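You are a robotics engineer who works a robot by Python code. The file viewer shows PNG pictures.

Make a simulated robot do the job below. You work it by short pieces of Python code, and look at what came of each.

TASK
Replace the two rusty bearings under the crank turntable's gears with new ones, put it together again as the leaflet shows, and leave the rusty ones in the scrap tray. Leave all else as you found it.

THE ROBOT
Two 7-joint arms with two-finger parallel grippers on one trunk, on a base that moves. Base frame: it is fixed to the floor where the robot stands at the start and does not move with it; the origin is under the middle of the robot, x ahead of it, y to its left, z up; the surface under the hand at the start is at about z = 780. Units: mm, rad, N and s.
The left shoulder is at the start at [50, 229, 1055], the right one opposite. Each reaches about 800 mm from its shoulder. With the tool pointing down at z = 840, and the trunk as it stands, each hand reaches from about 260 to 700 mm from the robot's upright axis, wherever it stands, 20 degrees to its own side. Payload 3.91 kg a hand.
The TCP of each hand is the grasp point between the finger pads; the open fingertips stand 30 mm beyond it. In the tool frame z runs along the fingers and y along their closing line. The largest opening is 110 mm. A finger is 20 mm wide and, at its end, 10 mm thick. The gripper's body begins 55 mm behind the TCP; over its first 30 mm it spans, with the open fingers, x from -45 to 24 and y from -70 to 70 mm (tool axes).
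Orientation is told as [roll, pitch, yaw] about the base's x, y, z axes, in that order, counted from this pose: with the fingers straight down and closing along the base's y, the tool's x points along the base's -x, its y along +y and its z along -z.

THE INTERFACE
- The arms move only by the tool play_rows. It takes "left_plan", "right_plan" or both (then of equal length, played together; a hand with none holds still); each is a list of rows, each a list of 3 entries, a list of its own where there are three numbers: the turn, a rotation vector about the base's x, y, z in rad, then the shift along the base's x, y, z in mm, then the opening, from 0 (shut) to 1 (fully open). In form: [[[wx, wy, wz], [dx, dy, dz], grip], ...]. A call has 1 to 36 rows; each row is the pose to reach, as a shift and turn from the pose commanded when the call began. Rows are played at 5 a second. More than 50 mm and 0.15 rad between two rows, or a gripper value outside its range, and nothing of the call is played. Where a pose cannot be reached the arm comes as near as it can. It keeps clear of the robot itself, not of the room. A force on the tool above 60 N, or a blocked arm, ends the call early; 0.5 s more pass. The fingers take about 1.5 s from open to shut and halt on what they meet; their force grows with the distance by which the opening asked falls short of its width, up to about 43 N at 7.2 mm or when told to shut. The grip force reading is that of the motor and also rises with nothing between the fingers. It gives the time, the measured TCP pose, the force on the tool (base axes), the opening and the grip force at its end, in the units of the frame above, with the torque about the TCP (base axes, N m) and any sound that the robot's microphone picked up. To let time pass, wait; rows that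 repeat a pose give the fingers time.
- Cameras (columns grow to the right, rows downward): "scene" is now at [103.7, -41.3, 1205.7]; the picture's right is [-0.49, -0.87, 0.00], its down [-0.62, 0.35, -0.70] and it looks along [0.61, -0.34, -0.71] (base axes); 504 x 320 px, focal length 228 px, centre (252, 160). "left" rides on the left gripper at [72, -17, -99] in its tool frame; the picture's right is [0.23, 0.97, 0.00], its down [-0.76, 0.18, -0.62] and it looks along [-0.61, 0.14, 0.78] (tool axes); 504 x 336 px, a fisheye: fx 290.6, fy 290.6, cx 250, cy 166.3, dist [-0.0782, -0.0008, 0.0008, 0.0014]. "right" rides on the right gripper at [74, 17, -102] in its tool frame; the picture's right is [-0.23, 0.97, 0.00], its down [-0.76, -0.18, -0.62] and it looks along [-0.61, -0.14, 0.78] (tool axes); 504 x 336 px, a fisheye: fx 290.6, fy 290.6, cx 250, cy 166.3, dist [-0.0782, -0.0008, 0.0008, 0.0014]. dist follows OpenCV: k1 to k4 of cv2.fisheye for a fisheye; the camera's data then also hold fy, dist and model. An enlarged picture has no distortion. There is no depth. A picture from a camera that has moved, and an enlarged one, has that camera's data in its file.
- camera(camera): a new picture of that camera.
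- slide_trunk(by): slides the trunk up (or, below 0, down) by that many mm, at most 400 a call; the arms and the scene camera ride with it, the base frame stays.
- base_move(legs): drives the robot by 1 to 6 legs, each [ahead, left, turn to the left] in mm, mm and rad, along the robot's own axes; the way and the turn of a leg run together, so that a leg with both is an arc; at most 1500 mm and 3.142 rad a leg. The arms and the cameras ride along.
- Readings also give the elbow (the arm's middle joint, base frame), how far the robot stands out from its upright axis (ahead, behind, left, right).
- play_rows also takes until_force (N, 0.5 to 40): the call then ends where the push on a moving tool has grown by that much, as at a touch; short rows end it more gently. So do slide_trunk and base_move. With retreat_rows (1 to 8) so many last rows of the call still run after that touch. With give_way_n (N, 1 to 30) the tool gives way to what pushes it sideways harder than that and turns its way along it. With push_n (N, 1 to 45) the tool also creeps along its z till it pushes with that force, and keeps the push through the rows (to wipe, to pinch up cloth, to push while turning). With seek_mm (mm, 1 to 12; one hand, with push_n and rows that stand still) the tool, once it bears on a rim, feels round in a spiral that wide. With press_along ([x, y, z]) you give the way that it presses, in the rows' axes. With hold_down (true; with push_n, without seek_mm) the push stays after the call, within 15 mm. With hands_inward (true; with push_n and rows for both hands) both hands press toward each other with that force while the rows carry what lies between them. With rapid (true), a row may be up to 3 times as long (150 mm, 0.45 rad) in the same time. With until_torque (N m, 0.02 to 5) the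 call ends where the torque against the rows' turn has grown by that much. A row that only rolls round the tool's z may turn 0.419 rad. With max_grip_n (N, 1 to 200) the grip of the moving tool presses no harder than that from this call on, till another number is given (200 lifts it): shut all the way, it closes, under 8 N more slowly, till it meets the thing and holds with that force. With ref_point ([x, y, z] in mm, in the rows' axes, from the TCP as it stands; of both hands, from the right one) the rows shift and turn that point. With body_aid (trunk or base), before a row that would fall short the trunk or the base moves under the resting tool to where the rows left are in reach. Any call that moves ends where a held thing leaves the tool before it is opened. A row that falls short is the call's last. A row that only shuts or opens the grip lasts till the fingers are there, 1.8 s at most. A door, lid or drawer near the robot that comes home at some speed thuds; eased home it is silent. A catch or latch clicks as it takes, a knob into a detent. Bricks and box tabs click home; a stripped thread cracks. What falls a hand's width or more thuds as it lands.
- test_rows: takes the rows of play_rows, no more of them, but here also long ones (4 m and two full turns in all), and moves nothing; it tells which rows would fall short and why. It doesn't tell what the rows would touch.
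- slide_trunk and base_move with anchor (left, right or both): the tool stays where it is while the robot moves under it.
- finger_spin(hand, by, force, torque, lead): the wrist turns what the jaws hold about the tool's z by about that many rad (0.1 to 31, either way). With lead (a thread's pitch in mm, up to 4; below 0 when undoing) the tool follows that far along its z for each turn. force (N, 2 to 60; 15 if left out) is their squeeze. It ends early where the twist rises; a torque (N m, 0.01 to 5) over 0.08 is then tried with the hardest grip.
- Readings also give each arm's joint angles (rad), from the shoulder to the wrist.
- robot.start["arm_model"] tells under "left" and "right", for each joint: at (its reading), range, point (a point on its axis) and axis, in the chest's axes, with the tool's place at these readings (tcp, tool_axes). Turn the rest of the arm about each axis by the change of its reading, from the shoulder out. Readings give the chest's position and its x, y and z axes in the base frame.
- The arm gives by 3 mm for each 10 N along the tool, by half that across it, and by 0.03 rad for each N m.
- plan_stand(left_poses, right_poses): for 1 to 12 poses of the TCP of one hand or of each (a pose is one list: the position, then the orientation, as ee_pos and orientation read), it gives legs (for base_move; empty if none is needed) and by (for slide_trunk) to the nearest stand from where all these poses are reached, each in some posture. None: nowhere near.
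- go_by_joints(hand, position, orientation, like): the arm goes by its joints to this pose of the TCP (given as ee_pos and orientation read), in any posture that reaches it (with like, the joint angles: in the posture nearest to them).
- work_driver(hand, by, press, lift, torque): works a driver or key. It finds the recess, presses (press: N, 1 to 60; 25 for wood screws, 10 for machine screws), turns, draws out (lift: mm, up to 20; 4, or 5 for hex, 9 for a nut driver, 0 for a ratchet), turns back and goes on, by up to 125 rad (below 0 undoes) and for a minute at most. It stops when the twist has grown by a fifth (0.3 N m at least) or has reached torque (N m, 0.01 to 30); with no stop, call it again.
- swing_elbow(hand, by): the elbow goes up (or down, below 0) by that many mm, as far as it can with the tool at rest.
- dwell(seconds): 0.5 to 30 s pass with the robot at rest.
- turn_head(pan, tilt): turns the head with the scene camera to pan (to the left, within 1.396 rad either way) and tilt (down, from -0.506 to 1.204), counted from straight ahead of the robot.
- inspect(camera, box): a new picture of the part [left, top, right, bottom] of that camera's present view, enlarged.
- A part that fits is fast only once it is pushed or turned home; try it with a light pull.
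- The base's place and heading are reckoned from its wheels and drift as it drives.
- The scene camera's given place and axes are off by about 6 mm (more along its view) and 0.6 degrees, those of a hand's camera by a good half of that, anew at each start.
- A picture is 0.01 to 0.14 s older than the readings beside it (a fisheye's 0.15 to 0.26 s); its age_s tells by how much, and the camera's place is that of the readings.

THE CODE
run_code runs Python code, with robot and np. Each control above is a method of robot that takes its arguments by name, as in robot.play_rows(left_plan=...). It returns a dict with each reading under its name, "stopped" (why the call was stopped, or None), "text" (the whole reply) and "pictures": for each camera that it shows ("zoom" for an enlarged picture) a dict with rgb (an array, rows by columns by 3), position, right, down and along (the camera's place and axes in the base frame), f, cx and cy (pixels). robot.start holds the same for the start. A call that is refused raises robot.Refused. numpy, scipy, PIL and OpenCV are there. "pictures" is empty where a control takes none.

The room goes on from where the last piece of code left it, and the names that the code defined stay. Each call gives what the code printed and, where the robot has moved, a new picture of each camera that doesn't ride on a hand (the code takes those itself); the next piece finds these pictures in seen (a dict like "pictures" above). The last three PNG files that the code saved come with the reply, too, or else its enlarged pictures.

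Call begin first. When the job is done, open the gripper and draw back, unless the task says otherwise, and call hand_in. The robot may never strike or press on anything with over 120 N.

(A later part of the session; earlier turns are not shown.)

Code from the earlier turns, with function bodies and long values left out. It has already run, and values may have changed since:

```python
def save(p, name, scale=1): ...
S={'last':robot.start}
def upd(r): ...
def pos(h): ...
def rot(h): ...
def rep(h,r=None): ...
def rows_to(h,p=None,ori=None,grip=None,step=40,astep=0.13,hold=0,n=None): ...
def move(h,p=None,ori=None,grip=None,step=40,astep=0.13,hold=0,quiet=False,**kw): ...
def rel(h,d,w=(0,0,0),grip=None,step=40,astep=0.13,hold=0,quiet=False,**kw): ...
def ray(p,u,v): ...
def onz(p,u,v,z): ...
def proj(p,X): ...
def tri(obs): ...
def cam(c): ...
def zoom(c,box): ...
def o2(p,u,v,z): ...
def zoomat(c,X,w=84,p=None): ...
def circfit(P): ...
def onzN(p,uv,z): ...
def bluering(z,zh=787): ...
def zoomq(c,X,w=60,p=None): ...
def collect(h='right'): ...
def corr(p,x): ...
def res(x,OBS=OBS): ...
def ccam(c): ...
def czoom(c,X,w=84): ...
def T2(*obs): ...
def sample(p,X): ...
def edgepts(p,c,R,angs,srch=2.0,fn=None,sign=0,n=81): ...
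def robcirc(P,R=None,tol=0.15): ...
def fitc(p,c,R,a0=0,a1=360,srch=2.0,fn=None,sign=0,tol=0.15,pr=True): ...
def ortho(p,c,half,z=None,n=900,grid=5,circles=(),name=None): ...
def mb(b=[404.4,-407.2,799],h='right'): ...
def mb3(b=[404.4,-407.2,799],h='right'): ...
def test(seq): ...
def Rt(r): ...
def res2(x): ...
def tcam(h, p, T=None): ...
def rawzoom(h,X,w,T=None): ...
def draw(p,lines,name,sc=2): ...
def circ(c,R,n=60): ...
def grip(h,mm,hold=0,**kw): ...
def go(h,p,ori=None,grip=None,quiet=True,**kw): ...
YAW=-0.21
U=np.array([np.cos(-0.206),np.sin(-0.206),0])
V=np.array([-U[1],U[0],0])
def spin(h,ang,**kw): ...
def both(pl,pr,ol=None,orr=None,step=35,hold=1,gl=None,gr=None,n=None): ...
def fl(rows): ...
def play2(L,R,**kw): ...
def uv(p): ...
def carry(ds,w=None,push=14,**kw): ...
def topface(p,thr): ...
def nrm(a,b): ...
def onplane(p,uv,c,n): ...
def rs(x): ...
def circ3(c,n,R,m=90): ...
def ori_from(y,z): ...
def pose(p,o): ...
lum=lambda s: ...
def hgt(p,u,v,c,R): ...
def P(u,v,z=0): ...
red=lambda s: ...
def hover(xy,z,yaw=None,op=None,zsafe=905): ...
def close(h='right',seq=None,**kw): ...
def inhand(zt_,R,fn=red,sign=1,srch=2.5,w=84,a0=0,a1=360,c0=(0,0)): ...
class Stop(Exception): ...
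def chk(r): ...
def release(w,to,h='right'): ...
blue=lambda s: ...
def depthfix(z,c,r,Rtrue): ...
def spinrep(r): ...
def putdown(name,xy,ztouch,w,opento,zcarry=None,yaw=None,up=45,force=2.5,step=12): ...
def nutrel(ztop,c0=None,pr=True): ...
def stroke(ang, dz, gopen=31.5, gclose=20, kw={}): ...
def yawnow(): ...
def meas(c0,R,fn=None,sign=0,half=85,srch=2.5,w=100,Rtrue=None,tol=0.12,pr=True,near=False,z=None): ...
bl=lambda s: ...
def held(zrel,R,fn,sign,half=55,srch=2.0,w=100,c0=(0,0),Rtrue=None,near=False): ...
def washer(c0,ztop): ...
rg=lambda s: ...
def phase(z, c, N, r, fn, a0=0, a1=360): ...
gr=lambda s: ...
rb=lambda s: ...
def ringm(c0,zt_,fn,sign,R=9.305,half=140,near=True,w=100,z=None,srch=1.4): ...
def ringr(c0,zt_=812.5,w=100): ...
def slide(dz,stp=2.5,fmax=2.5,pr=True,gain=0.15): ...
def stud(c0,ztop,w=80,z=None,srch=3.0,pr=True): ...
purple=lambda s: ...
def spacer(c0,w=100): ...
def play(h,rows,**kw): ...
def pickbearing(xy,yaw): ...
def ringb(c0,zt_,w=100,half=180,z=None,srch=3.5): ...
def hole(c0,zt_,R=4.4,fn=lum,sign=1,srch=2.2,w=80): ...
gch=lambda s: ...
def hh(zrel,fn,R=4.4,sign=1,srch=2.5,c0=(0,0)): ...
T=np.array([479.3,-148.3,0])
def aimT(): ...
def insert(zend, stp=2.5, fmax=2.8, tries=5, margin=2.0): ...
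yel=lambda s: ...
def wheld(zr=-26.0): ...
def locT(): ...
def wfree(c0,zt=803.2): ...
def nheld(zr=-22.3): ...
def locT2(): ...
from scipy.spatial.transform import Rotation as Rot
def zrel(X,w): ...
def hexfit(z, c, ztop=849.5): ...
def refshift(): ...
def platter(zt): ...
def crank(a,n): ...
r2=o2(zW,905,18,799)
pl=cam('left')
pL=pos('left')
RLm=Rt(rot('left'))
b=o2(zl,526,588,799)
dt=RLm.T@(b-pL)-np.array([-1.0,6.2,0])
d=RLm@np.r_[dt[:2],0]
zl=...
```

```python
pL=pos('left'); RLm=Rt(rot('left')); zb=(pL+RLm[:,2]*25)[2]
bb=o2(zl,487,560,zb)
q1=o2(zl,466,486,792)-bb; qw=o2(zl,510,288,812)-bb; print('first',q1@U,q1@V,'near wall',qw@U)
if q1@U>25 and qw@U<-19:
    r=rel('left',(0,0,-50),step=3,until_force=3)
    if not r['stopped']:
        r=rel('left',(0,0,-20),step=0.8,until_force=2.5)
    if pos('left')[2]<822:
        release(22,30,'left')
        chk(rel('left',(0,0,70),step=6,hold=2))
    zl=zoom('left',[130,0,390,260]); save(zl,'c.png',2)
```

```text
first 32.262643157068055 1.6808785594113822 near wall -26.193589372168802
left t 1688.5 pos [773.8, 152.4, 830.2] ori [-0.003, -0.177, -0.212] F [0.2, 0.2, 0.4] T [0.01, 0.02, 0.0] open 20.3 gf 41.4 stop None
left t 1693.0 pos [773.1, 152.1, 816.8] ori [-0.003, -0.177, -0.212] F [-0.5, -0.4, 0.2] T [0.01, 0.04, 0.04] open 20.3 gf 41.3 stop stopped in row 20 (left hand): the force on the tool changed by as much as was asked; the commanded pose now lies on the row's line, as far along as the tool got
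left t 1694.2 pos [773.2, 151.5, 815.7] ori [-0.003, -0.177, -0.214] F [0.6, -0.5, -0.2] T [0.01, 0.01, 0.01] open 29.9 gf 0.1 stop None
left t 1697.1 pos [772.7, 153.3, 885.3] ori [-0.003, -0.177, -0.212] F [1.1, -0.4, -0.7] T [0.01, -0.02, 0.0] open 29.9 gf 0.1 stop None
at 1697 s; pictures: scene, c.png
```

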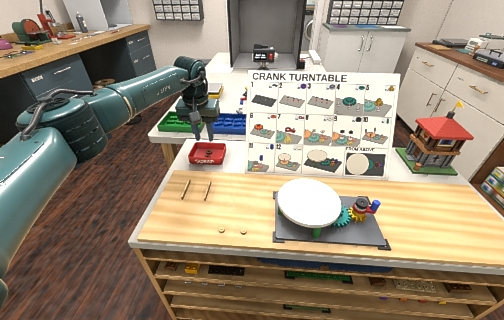

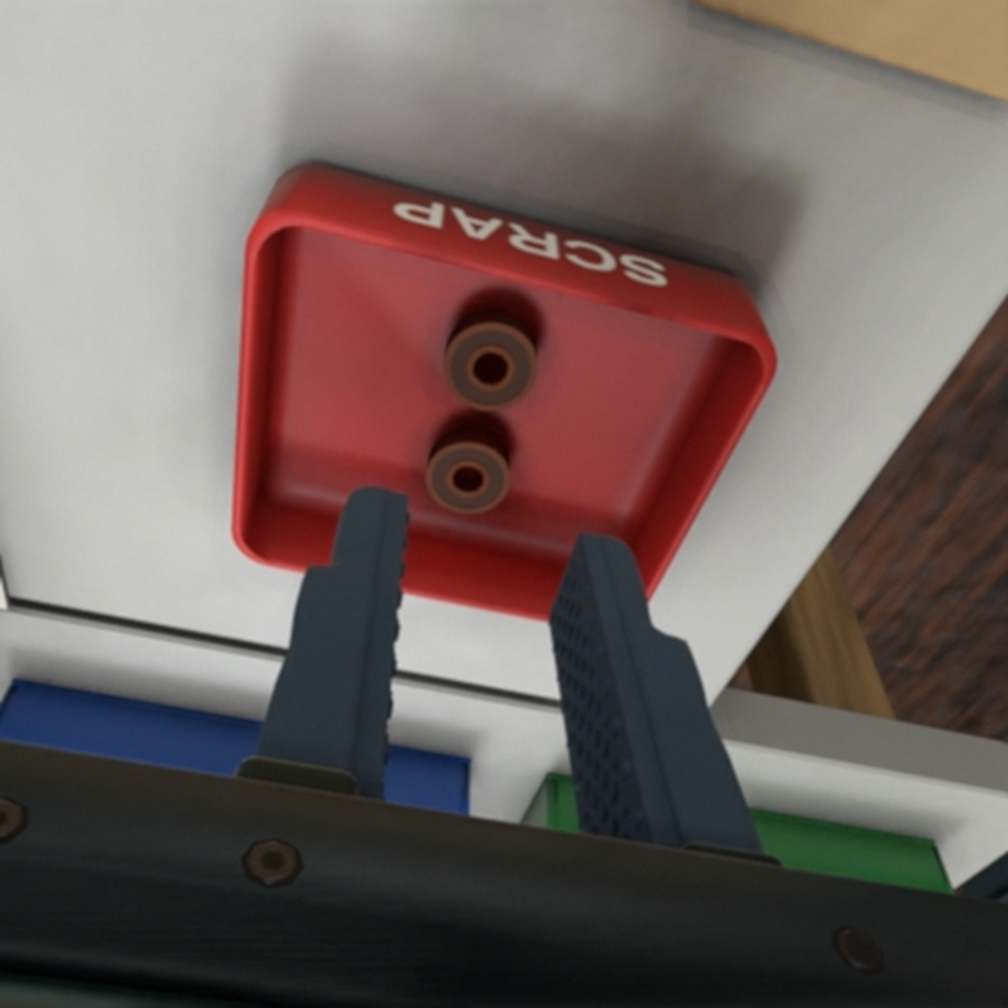

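```python
chk(move('left',[720,175,950],[0,0,YAW],step=15,astep=0.08,quiet=True))
chk(move('left',[470,260,1020],[0,0,YAW],step=25,grip=1.0,hold=3))
rel('right',(0,0,20),grip=1.0,hold=5)
r=robot.base_move(legs=[[0,0,0.39]]); upd(r); print(r['stopped'],r['robot x, y, heading'])
x,y,h=r['robot x, y, heading']
r=robot.base_move(legs=[[-x,-y,-h]]); upd(r); print(r['stopped'],r['robot x, y, heading']); rep('left'); rep('right')
r=robot.turn_head(pan=robot.start['head pan, tilt'][0],tilt=robot.start['head pan, tilt'][1]); upd(r)
save(robot.start['pictures']['scene'],'a.png',2)
p=cam('scene'); save(p,'b.png',2)
z2=zoomat('scene',np.r_[T[:2]+[0,20],825],150); save(z2,'c.png',2)
```

```text
left t 1702.1 pos [472.2, 259.5, 1018.9] ori [0.002, 0.003, -0.204] F [-0.7, 0.2, 0.3] T [0.02, 0.01, -0.04] open 109.6 gf 0.1 stop None
right t 1703.4 pos [230.7, -359.2, 1020.2] ori [0.001, -0.003, -0.989] F [-1.3, -0.5, -0.4] T [-0.01, 0.04, -0.03] open 109.6 gf 0.1 stop None
None [40.9, 108.7, -0.002]
None [2.9, 2.3, -0.002]
left t 1706.9 pos [342.3, 304.4, 1017.2] ori [0.002, 0.001, 0.184] F [-0.3, 0.1, -0.2] T [0.0, 0.0, 0.02] open 109.6 gf 0.0 stop None
right t 1706.9 pos [353.6, -361.5, 1019.0] ori [0.0, -0.005, -0.6] F [-0.1, 0.0, 0.3] T [0.02, -0.01, 0.03] open 109.6 gf 0.1 stop None
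at 1708 s; pictures: scene, a.png, b.png, c.png
```

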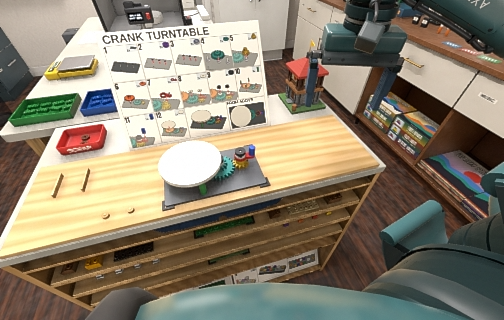

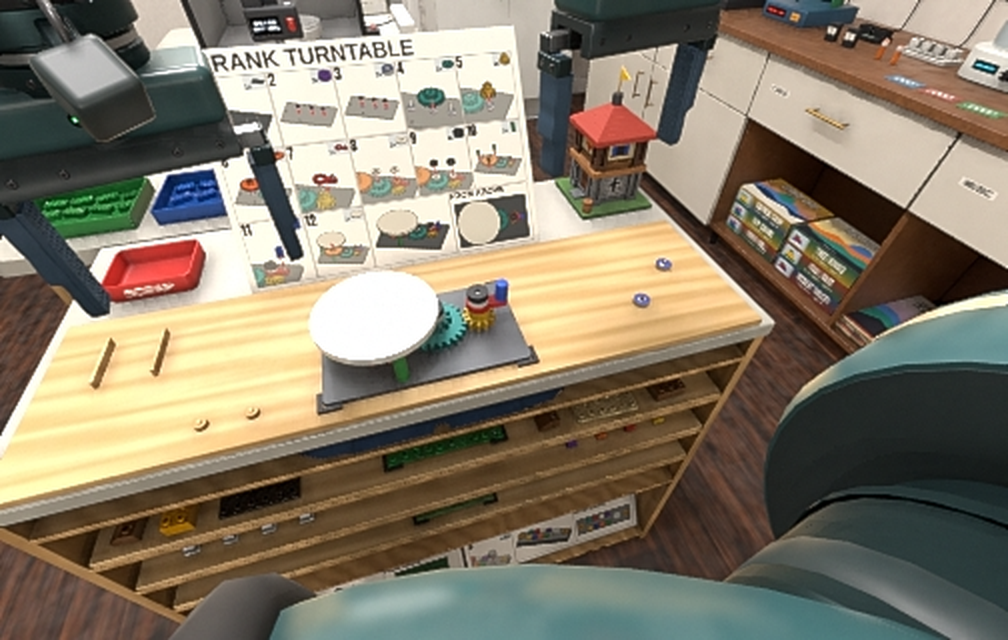

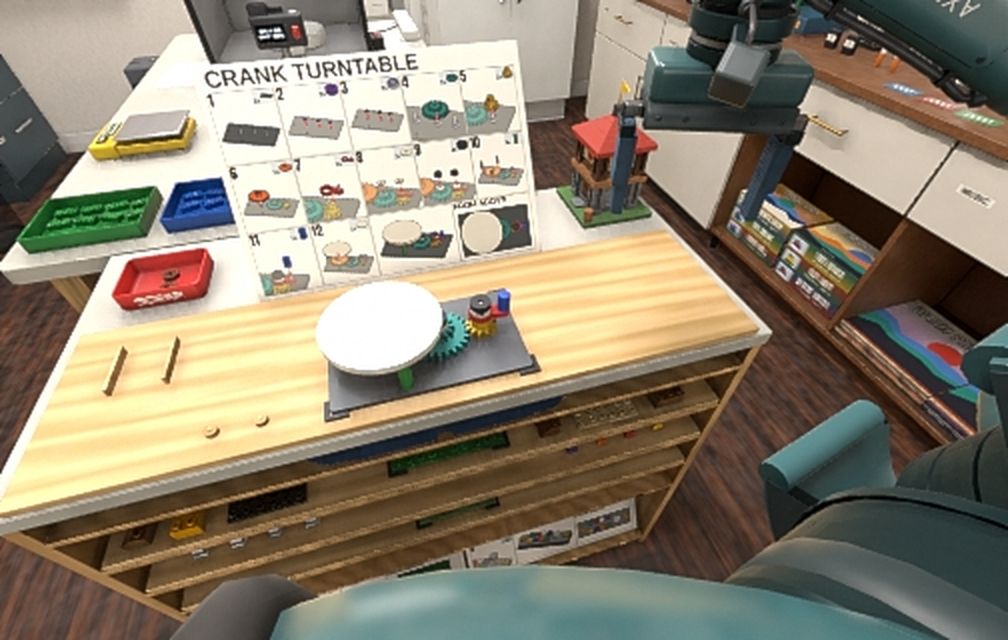

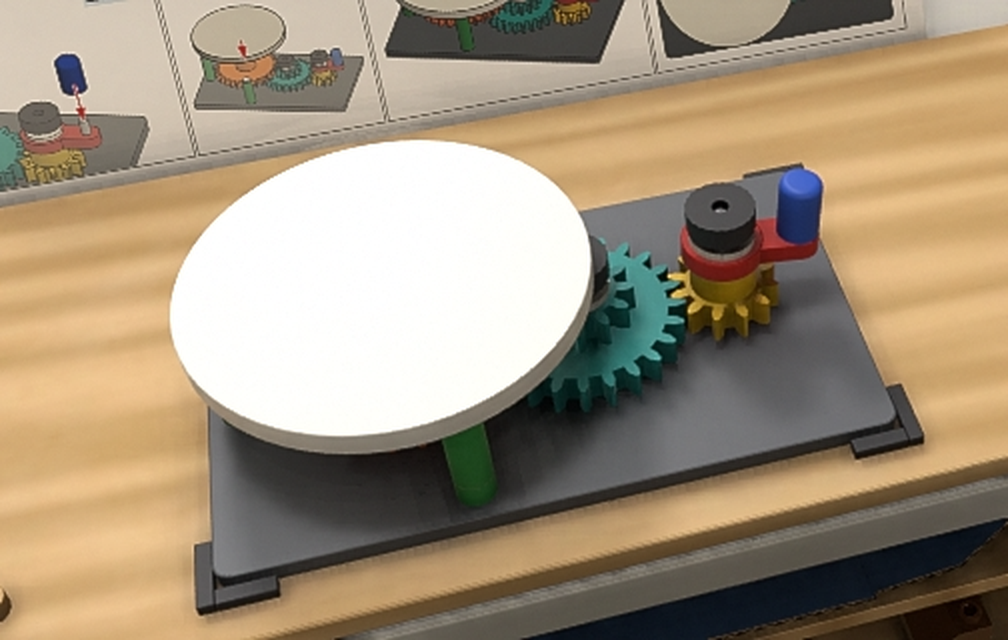

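Request:
hand_in()

```text
Handed in.
```

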